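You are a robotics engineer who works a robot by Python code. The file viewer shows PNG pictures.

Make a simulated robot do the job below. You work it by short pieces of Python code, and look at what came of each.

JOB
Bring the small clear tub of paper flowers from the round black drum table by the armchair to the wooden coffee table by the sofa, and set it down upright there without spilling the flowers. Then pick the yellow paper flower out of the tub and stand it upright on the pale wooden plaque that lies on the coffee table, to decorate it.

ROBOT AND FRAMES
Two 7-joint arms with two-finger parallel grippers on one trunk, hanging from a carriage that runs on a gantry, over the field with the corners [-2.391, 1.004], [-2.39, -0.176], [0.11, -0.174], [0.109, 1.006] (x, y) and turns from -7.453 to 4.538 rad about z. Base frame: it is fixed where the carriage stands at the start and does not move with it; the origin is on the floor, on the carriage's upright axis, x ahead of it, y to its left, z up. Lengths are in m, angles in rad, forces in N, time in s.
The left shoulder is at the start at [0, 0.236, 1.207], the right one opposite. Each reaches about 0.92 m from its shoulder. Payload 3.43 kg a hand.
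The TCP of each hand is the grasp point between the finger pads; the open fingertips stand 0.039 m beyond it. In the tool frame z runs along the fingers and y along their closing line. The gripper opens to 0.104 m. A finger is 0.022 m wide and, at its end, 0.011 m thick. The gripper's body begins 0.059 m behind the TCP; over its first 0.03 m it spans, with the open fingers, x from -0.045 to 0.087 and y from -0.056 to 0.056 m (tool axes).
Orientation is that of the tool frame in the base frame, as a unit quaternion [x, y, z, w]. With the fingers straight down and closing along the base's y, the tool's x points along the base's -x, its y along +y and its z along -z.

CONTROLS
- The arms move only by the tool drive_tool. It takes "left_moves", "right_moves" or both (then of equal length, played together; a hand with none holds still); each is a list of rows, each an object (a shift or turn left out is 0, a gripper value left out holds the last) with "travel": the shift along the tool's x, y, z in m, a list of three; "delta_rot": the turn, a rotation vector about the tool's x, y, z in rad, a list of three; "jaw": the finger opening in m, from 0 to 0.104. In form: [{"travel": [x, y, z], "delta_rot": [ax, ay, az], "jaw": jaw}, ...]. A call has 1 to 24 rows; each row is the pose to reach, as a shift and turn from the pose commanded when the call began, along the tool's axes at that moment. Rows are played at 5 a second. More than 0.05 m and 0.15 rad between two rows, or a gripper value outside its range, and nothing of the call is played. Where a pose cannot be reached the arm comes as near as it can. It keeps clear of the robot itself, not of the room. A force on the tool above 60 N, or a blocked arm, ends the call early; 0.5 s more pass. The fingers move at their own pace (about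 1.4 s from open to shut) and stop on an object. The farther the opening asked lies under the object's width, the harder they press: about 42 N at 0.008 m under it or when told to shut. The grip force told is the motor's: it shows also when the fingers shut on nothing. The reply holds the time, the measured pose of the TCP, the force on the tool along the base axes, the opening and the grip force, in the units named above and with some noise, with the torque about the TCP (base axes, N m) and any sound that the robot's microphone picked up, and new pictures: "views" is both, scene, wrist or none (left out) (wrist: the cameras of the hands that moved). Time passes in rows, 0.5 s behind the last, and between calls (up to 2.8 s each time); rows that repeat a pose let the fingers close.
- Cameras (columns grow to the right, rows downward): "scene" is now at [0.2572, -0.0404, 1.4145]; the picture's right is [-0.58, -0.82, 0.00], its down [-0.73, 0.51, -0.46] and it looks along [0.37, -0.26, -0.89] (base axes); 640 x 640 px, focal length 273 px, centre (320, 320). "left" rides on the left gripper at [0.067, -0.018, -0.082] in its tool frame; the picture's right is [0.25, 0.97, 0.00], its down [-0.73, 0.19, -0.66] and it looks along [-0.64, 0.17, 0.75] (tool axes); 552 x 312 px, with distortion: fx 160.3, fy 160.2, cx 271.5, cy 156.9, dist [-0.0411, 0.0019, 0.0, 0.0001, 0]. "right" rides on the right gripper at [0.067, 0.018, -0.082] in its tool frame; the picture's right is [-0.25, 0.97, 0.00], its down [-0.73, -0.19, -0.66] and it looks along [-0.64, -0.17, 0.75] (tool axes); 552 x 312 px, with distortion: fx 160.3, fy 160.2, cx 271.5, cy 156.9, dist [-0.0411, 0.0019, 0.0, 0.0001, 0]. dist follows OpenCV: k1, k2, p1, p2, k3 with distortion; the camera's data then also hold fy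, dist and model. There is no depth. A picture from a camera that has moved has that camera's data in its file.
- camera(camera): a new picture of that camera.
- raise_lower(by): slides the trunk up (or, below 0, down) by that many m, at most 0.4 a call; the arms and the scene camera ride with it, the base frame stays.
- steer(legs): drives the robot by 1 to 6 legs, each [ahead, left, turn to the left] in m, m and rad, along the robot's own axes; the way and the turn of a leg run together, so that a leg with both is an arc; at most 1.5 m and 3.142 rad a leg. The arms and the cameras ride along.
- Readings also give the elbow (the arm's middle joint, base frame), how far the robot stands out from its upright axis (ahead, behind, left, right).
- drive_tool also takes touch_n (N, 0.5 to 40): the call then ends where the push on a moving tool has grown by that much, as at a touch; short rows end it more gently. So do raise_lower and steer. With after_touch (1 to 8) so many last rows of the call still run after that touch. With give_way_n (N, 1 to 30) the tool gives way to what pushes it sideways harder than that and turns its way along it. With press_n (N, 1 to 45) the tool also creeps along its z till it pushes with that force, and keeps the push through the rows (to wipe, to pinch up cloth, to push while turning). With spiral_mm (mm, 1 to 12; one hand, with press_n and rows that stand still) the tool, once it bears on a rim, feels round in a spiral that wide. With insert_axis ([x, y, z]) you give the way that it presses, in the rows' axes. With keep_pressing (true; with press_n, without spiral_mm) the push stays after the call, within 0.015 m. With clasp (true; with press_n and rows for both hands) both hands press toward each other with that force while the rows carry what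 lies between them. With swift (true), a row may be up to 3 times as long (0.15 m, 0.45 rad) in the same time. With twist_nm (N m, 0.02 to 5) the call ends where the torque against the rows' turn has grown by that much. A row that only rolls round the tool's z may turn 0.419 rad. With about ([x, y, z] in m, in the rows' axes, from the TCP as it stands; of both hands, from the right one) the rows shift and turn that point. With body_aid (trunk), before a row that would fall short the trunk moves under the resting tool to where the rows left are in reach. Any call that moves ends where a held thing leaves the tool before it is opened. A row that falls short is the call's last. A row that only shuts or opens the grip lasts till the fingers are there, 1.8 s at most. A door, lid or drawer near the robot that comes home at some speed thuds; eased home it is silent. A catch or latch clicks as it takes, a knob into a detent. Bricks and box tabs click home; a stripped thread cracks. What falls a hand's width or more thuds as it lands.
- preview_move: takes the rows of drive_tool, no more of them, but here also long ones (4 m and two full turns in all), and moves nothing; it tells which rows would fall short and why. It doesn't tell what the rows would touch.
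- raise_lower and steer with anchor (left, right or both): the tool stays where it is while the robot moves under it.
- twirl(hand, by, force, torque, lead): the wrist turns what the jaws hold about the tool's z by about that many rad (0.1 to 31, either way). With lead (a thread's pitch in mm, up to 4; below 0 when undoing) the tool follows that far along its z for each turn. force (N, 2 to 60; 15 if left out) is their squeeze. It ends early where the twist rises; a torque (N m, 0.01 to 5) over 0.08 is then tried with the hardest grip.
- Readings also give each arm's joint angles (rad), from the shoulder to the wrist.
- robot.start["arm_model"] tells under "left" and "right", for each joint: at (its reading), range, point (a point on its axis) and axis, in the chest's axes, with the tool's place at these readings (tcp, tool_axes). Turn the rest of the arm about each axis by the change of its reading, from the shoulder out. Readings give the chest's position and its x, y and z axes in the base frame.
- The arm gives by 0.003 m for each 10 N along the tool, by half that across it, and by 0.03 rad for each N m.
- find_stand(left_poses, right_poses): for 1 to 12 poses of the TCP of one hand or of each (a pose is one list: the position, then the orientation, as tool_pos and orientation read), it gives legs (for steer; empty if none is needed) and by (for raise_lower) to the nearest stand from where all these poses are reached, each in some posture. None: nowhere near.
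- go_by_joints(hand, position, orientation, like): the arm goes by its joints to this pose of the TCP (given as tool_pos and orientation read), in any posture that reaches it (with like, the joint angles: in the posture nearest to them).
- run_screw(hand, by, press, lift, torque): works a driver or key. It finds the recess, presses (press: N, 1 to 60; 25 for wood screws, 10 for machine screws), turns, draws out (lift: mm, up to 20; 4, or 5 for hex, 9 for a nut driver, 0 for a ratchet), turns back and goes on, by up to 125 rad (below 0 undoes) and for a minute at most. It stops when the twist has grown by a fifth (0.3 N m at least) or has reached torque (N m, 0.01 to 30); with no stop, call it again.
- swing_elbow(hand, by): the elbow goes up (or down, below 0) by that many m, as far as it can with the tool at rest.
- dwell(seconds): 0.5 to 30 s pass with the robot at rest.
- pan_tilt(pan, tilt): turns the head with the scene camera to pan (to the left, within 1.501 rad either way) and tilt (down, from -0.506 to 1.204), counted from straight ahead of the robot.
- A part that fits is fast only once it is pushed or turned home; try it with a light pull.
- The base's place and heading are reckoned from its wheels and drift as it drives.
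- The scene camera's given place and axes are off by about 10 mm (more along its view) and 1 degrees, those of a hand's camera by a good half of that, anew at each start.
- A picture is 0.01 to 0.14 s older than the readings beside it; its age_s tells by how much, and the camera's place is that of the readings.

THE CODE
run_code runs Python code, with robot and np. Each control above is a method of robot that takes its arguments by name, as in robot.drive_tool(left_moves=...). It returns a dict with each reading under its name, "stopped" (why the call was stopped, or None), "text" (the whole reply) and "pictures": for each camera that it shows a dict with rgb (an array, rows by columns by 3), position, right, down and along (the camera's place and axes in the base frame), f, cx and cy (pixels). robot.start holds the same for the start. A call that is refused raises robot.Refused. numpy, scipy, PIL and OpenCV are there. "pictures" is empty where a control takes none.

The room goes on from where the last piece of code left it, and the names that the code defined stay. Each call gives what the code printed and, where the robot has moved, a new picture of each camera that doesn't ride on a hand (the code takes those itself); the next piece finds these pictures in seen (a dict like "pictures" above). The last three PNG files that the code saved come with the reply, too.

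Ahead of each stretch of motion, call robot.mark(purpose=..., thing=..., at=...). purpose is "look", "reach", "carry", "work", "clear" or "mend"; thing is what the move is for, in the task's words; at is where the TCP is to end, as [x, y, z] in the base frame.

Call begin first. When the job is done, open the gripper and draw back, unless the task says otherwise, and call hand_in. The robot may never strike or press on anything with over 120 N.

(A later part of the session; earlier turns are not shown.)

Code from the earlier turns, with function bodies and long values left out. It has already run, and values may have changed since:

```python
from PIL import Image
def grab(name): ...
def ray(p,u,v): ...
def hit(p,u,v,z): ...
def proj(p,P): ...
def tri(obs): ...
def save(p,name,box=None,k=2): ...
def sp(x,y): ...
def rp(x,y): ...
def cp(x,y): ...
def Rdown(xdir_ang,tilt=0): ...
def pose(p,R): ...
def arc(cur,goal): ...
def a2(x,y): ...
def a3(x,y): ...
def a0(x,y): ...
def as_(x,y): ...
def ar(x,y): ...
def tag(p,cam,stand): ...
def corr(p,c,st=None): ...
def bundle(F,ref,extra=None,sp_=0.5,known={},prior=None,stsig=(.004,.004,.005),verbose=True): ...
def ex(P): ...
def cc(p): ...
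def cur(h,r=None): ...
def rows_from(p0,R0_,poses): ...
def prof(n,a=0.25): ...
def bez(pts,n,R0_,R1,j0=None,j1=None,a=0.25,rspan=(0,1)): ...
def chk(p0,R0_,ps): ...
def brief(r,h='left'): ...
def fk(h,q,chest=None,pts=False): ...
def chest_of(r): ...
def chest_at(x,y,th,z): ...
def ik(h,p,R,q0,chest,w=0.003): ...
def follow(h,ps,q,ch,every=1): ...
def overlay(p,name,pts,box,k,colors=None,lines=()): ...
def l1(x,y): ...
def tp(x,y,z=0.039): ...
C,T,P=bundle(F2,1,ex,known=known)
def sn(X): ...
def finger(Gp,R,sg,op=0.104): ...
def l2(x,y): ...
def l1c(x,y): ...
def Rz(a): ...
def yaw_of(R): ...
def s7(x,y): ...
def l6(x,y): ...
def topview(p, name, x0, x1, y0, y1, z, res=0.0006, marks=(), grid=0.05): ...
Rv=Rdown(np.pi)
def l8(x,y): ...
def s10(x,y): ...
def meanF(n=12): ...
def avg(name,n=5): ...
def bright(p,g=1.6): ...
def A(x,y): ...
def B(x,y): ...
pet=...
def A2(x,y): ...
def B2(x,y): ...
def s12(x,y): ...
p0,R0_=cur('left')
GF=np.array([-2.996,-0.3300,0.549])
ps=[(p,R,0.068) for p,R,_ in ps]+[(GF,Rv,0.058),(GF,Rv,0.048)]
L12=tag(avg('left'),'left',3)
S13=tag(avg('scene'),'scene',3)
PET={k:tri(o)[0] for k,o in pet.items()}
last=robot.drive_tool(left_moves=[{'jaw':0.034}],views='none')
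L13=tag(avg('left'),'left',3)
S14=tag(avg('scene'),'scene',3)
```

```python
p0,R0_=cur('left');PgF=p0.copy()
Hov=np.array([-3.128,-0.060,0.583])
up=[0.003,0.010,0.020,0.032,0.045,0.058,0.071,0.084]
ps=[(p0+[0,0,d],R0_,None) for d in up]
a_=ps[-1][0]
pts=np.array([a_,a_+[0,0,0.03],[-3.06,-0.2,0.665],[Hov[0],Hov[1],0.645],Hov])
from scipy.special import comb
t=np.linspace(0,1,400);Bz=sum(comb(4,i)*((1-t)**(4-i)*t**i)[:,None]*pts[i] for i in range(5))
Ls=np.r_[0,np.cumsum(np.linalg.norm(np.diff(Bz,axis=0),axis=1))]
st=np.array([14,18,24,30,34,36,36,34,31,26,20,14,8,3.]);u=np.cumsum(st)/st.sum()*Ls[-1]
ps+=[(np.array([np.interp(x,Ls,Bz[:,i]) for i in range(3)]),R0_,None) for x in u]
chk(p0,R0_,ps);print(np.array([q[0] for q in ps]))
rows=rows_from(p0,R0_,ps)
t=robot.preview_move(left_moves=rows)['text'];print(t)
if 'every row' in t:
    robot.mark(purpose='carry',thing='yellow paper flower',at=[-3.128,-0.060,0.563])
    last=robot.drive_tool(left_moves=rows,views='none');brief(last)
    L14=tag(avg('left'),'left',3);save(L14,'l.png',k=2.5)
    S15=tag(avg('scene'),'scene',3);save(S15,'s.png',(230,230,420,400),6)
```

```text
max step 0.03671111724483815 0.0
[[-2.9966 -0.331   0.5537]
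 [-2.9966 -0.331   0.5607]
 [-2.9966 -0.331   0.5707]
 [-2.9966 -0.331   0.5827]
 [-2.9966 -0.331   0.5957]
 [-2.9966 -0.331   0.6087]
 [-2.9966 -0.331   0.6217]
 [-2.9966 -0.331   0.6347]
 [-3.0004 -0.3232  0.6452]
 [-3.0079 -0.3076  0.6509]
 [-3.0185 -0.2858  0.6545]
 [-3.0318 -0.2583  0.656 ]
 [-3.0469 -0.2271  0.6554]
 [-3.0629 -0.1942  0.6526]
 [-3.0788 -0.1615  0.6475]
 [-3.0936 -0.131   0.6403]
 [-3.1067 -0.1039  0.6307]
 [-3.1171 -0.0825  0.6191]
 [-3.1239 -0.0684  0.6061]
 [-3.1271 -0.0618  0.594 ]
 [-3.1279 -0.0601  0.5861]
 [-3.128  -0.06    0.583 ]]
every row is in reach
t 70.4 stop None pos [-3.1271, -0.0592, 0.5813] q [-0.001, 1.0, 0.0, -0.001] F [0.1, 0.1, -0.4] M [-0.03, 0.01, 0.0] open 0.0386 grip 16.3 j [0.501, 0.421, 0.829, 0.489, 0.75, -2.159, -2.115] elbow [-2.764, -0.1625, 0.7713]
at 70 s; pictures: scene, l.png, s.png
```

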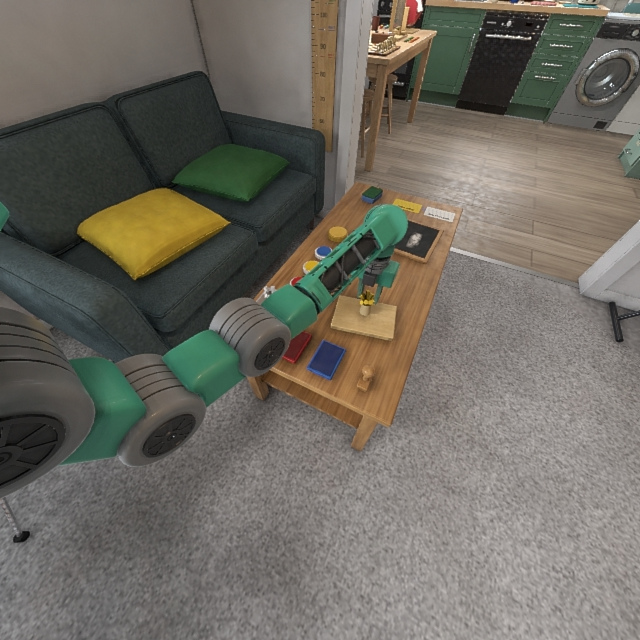

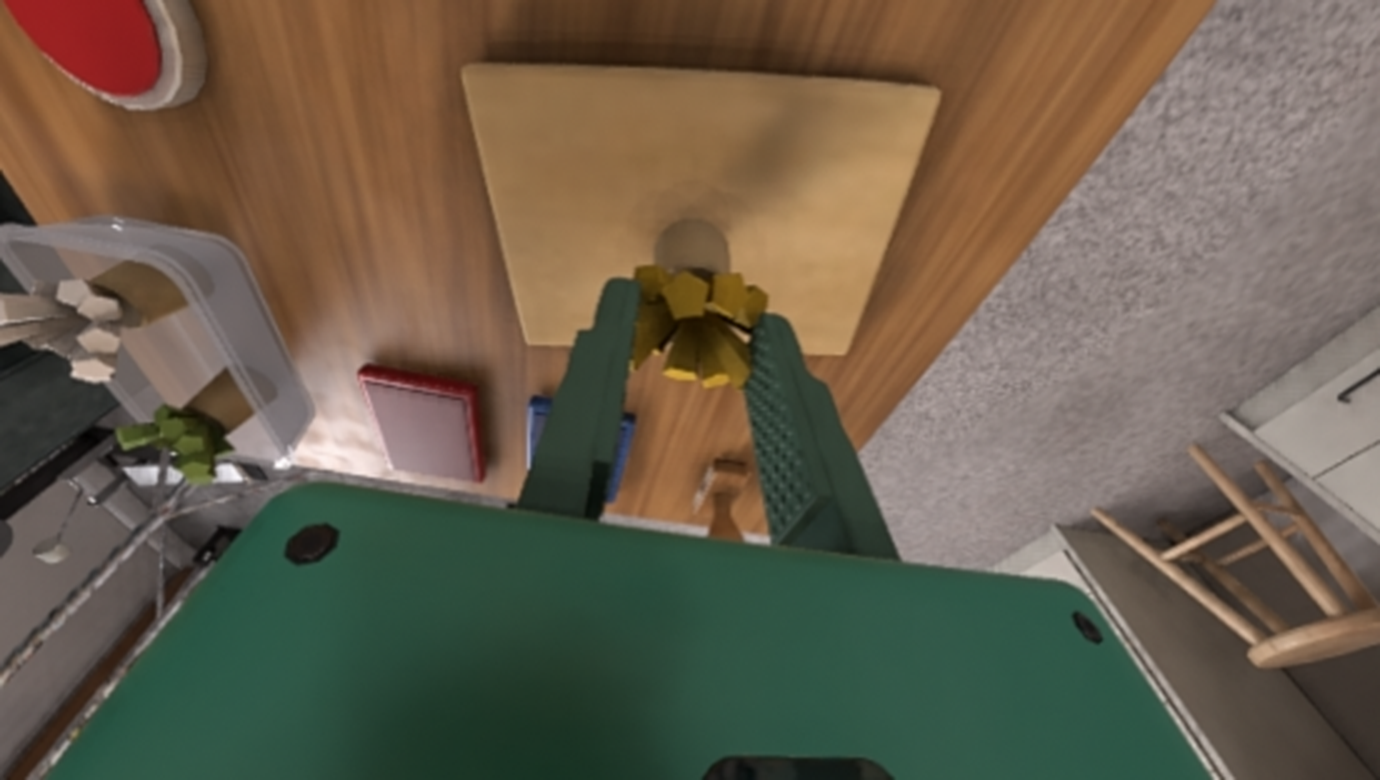

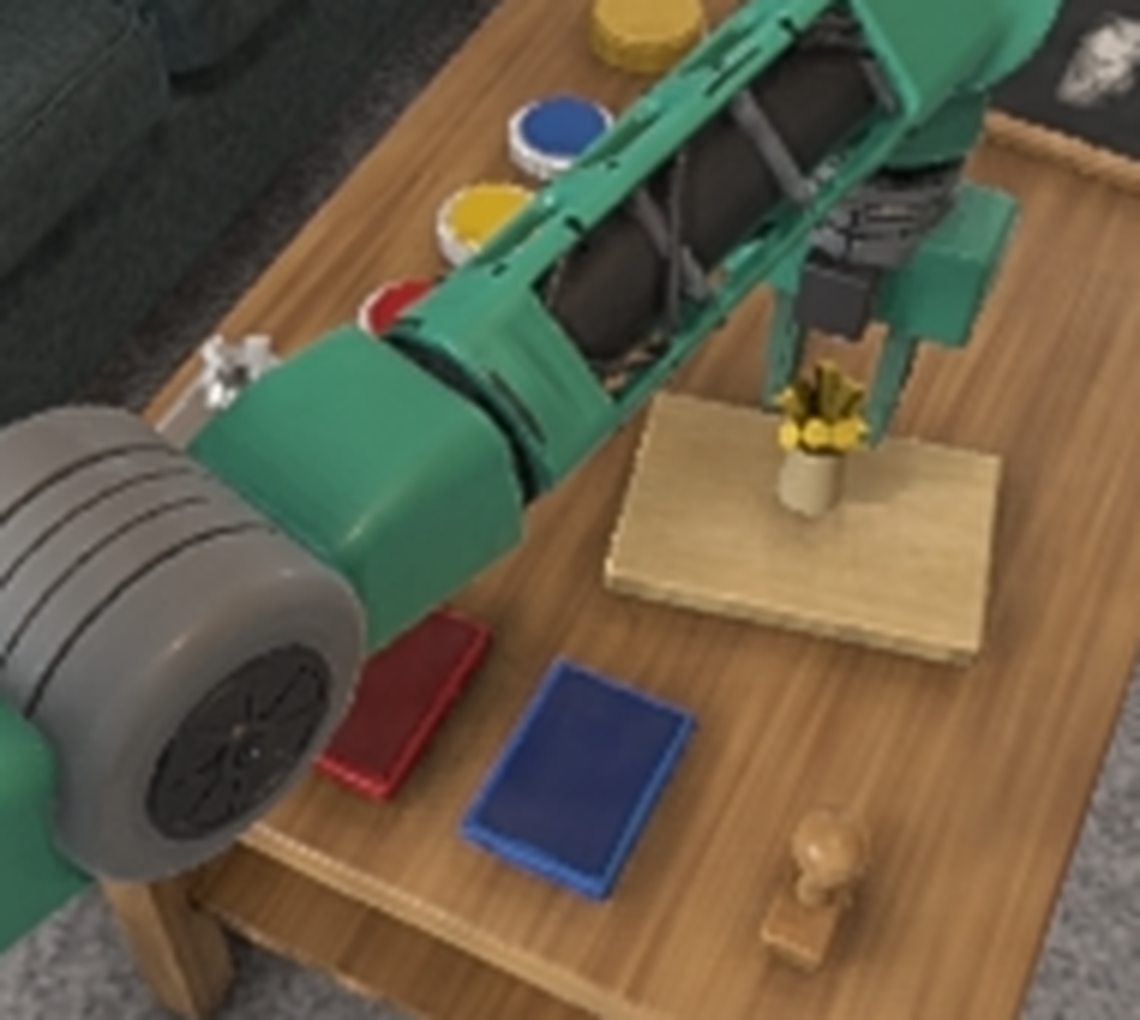

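```python
L14c=corr(L14,C['left']);S15c=corr(S15,C['scene'])
def E(x,y): return (L14c,x/2.5-.5,y/2.5-.5)
def s15(x,y): return (S15c,230+x/6-.5,230+y/6-.5)
cs=[tri(o) for o in([E(463,69),s15(657,396)],[E(940,91),s15(1002,458)],[E(846,354),s15(980,650)],[E(527,345),s15(606,572)])]
for c in cs: print(c)
print(np.mean([c[0] for c in cs],0))
a=np.hstack([bright(L13,1.3)['rgb'][80:180,240:320],bright(L14,1.3)['rgb'][80:180,240:320]])
Image.fromarray(a).resize((1280,800),Image.BICUBIC).save('a.png')
p0,R0_=cur('left')
dz=[0.003,0.007,0.010,0.012,0.014,0.016,0.018,0.020,0.022,0.024,0.026,0.028]
last=robot.drive_tool(left_moves=rows_from(p0,R0_,[(p0-[0,0,d],R0_,None) for d in dz]),touch_n=2.5,views='none');brief(last)
L15=tag(avg('left'),'left',3);save(bright(L15,1.2),'l.png',(180,20,380,170),6)
S16=tag(avg('scene'),'scene',3);save(S16,'s.png',(320,265,410,345),12)
```

```text
(array([-3.1684, -0.1621,  0.4737]), [array([-2.6, -0.8]), array([0.5, 0.4])])
(array([-3.2086,  0.0187,  0.4797]), [array([ 1.2, -0.3]), array([-0.3,  0.1])])
(array([-3.0869,  0.0466,  0.4774]), [array([ 0.4, -0. ]), array([-0.2,  0. ])])
(array([-3.0454, -0.1345,  0.4763]), [array([-1.4, -0.1]), array([0.6, 0.3])])
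[-3.1273 -0.0578  0.4768]
t 72.8 stop stopped in row 9 (left hand): the force on the tool changed by as much as was asked; the commanded pose now lies on the row's line, as far along as the tool got pos [-3.1275, -0.0585, 0.5637] q [-0.001, 1.0, 0.0, -0.001] F [-0.7, 0.5, 0.2] M [-0.01, 0.04, -0.04] open 0.0386 grip 16.1 j [0.501, 0.422, 0.792, 0.494, 0.723, -2.11, -2.143] elbow [-2.758, -0.1596, 0.763]
at 73 s; pictures: scene, a.png, l.png, s.png
```

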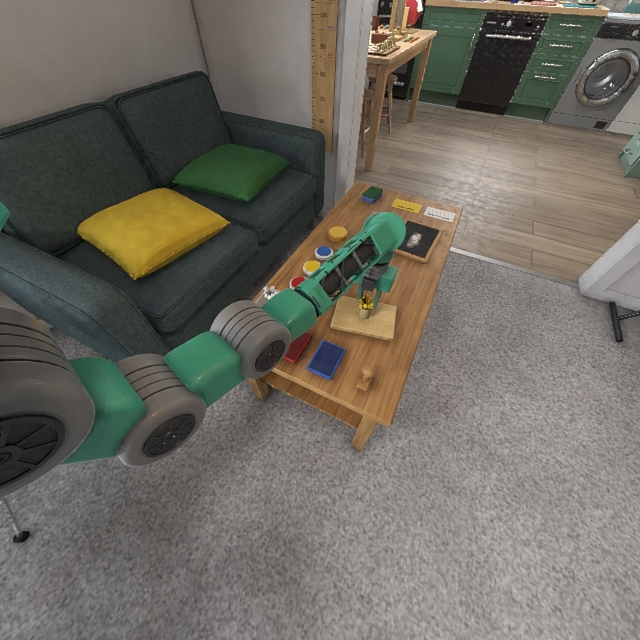

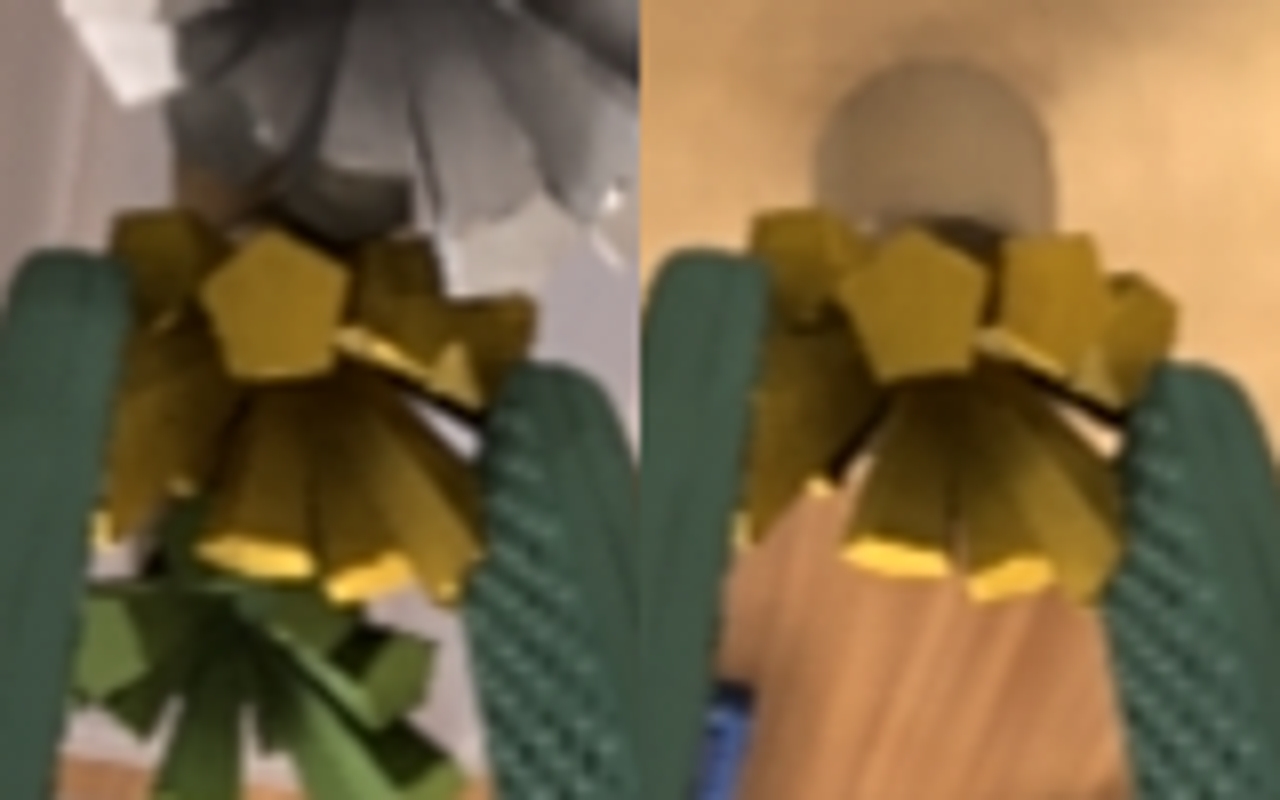

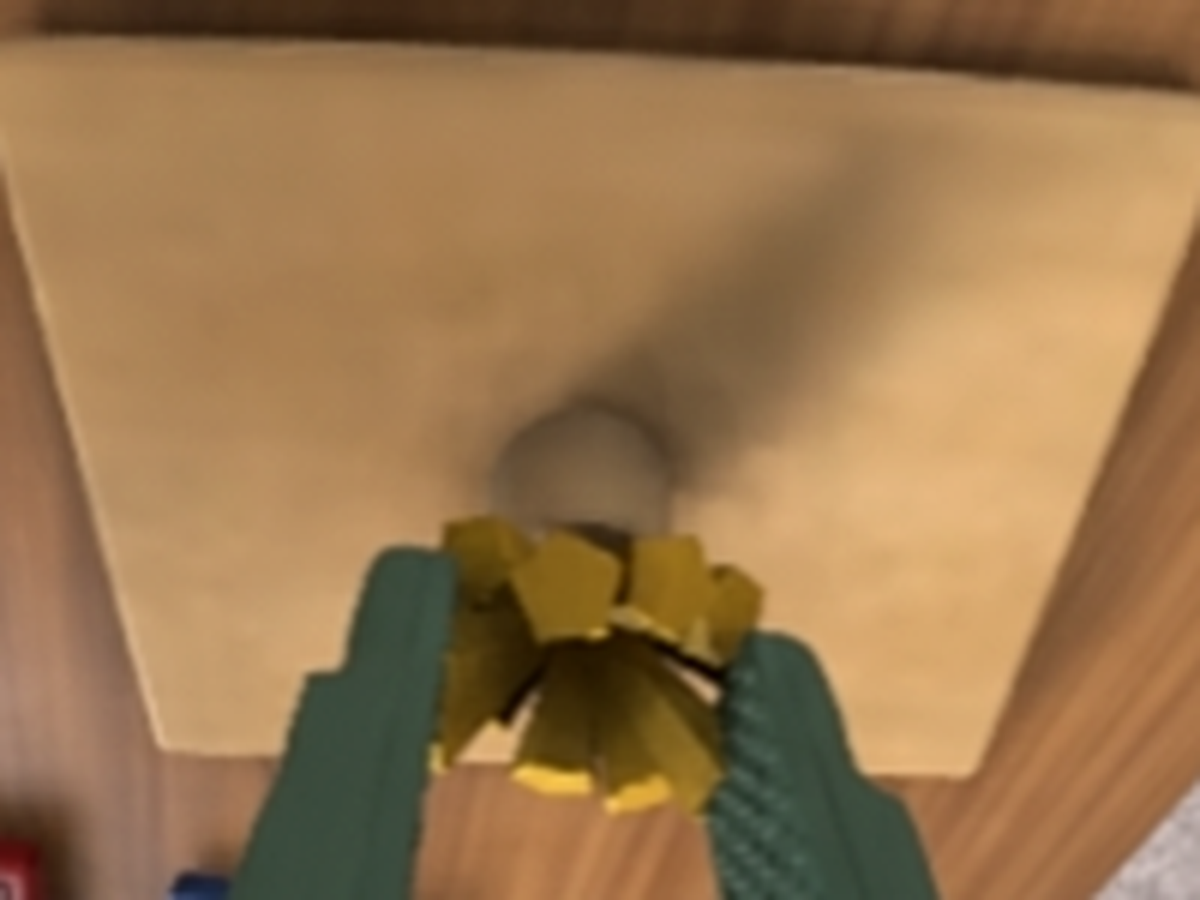

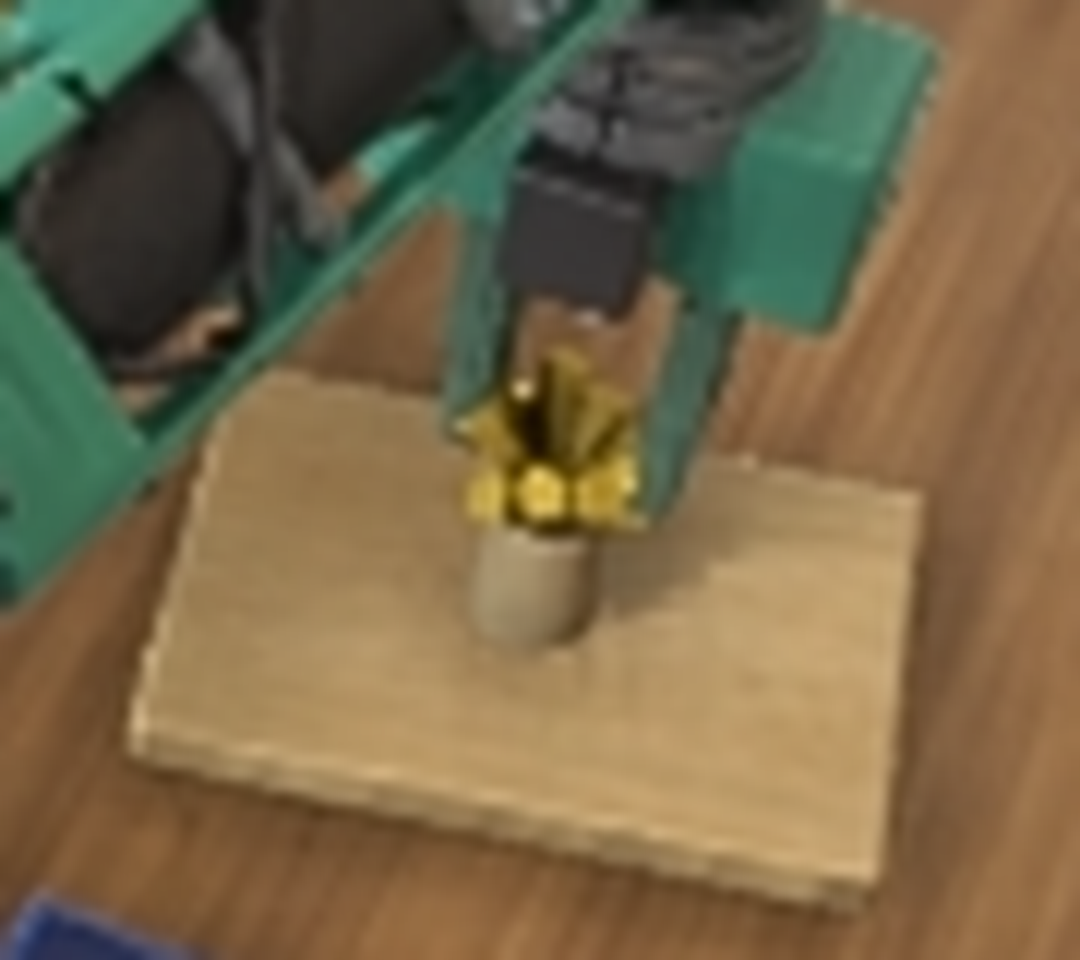

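```python
p0,R0_=cur('left')
End=np.array([-2.89,0.12,0.635])
ps=[(p0,R0_,0.08)]+bez([p0,p0+[0,0,0.075],p0+[0,0,0.12],[-3.02,0.04,0.66],End],16,R0_,R0_,a=0.35)
chk(p0,R0_,ps);print(np.array([q[0] for q in ps]))
rows=rows_from(p0,R0_,ps)
t=robot.preview_move(left_moves=rows)['text'];print(t)
if 'every row' in t:
    robot.mark(purpose='clear',thing='yellow paper flower',at=[float(a) for a in End])
    last=robot.drive_tool(left_moves=[{'jaw':0.08}],views='none');brief(last)
    last=robot.drive_tool(left_moves=rows[1:],views='none');brief(last)
    L16=tag(avg('left'),'left',3);save(L16,'l.png',k=2.5)
    S17=tag(avg('scene'),'scene',3);save(S17,'s.png',(220,230,430,410),6)
```

```text
max step 0.03512973393384627 0.0
[[-3.1275 -0.0585  0.5637]
 [-3.1275 -0.0585  0.5658]
 [-3.1275 -0.0585  0.5737]
 [-3.1272 -0.0582  0.589 ]
 [-3.1251 -0.0563  0.6117]
 [-3.115  -0.0474  0.638 ]
 [-3.0921 -0.028   0.6541]
 [-3.0653 -0.006   0.659 ]
 [-3.0378  0.0159  0.6588]
 [-3.0101  0.0372  0.6561]
 [-2.982   0.058   0.652 ]
 [-2.9542  0.0778  0.6472]
 [-2.9299  0.0944  0.6427]
 [-2.911   0.1068  0.639 ]
 [-2.8983  0.1148  0.6366]
 [-2.8917  0.1189  0.6353]
 [-2.89    0.12    0.635 ]]
every row is in reach
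t 73.8 stop None pos [-3.1274, -0.0586, 0.5636] q [0.0, 1.0, 0.0, -0.001] F [1.0, -0.4, -0.2] M [0.0, 0.03, -0.01] open 0.0798 grip 0.0 j [0.501, 0.422, 0.791, 0.494, 0.723, -2.11, -2.143] elbow [-2.758, -0.1596, 0.763]
t 77.4 stop None pos [-2.8887, 0.1184, 0.6348] q [0.0, 1.0, 0.0, -0.001] F [-1.0, -0.3, -0.2] M [0.03, -0.01, 0.01] open 0.0798 grip 0.0 j [-0.005, -0.269, 1.494, 0.696, 0.97, -2.485, -1.389] elbow [-2.629, -0.1404, 0.7571]
at 77 s; pictures: scene, l.png, s.png
```

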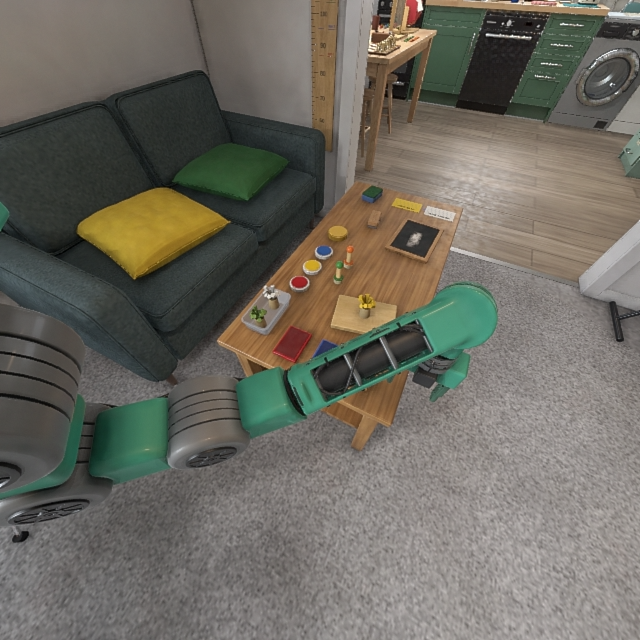

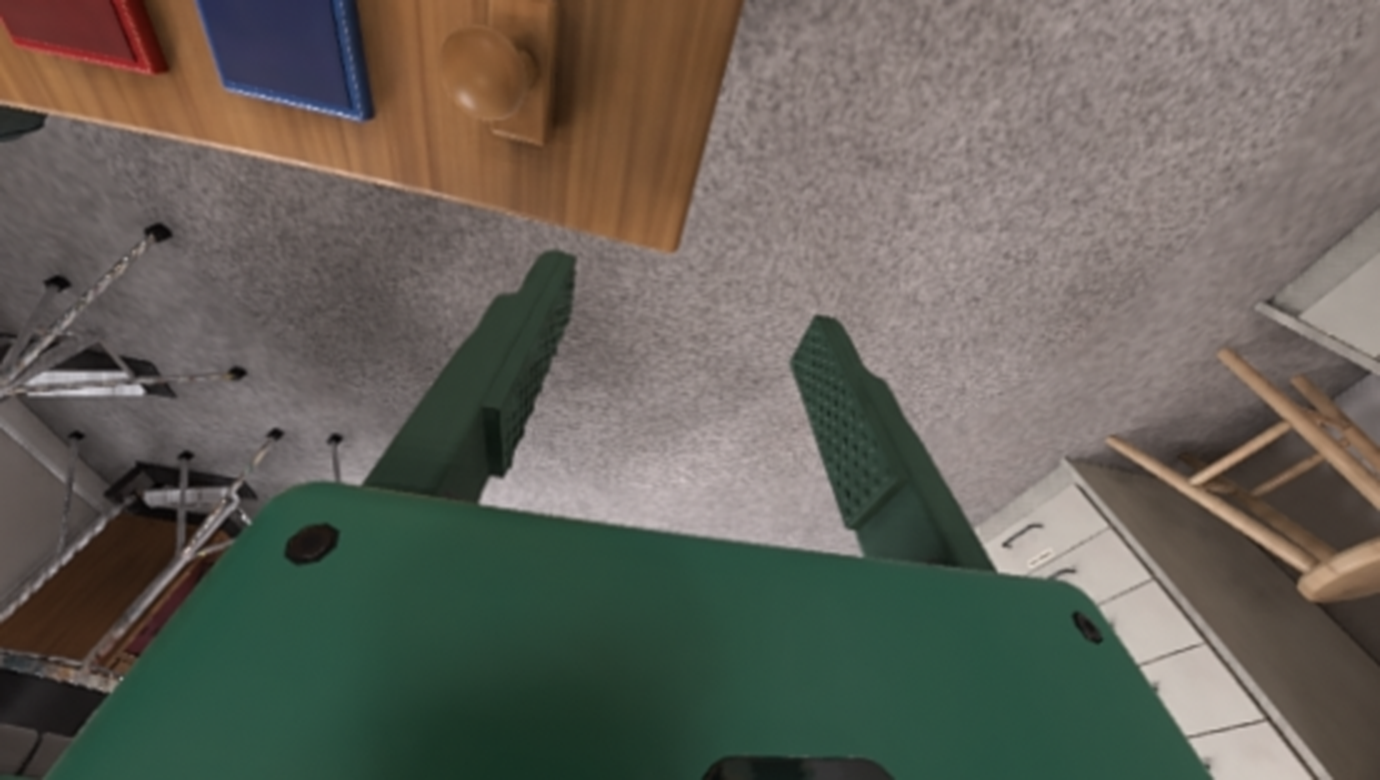

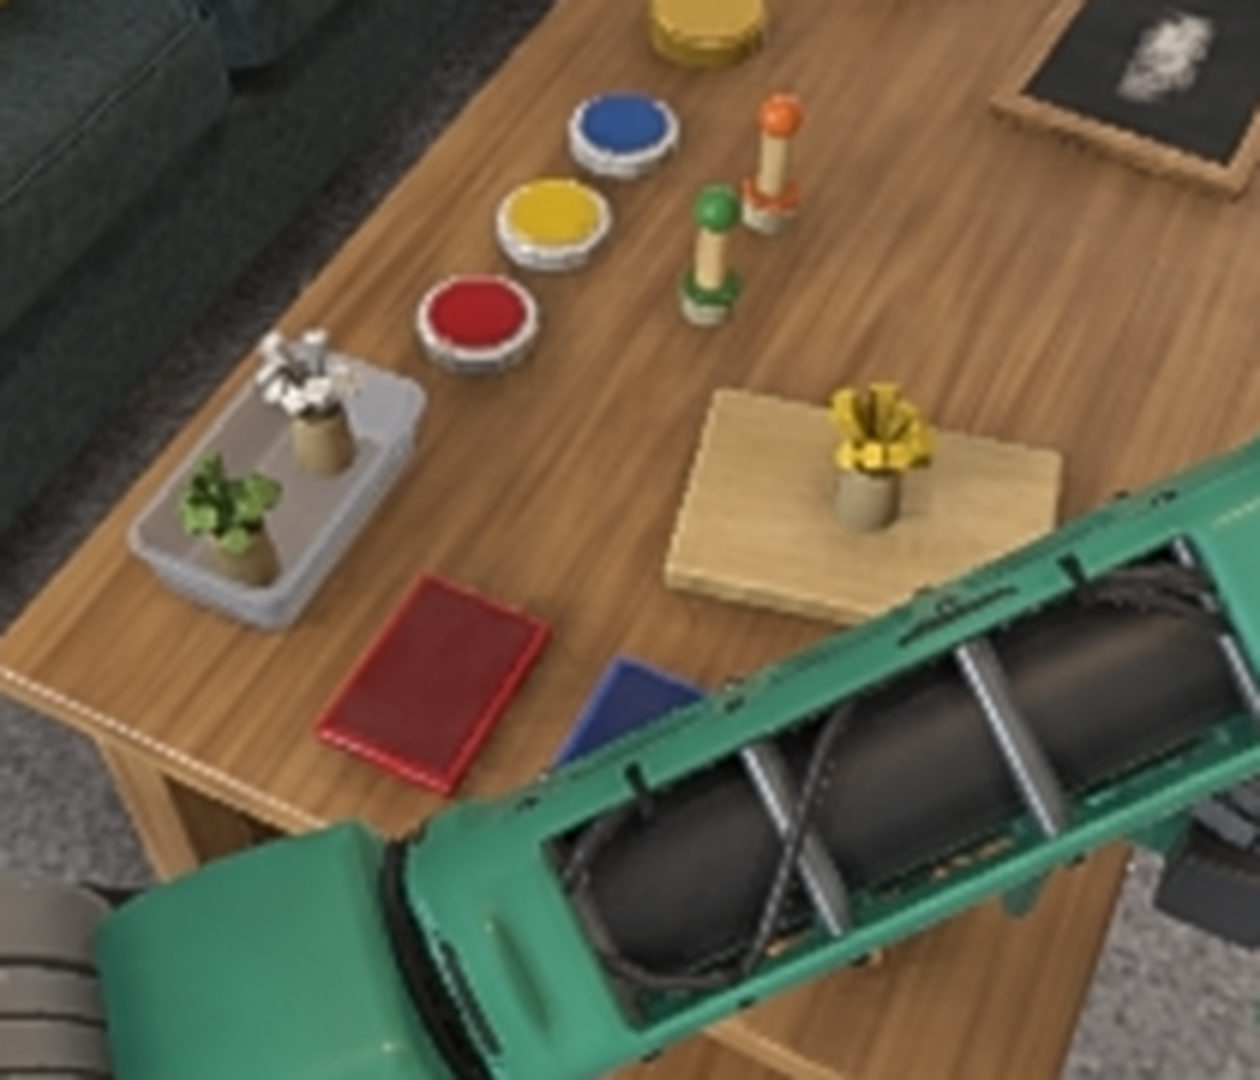

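Request:
hand_in()

```text
Handed in.
```

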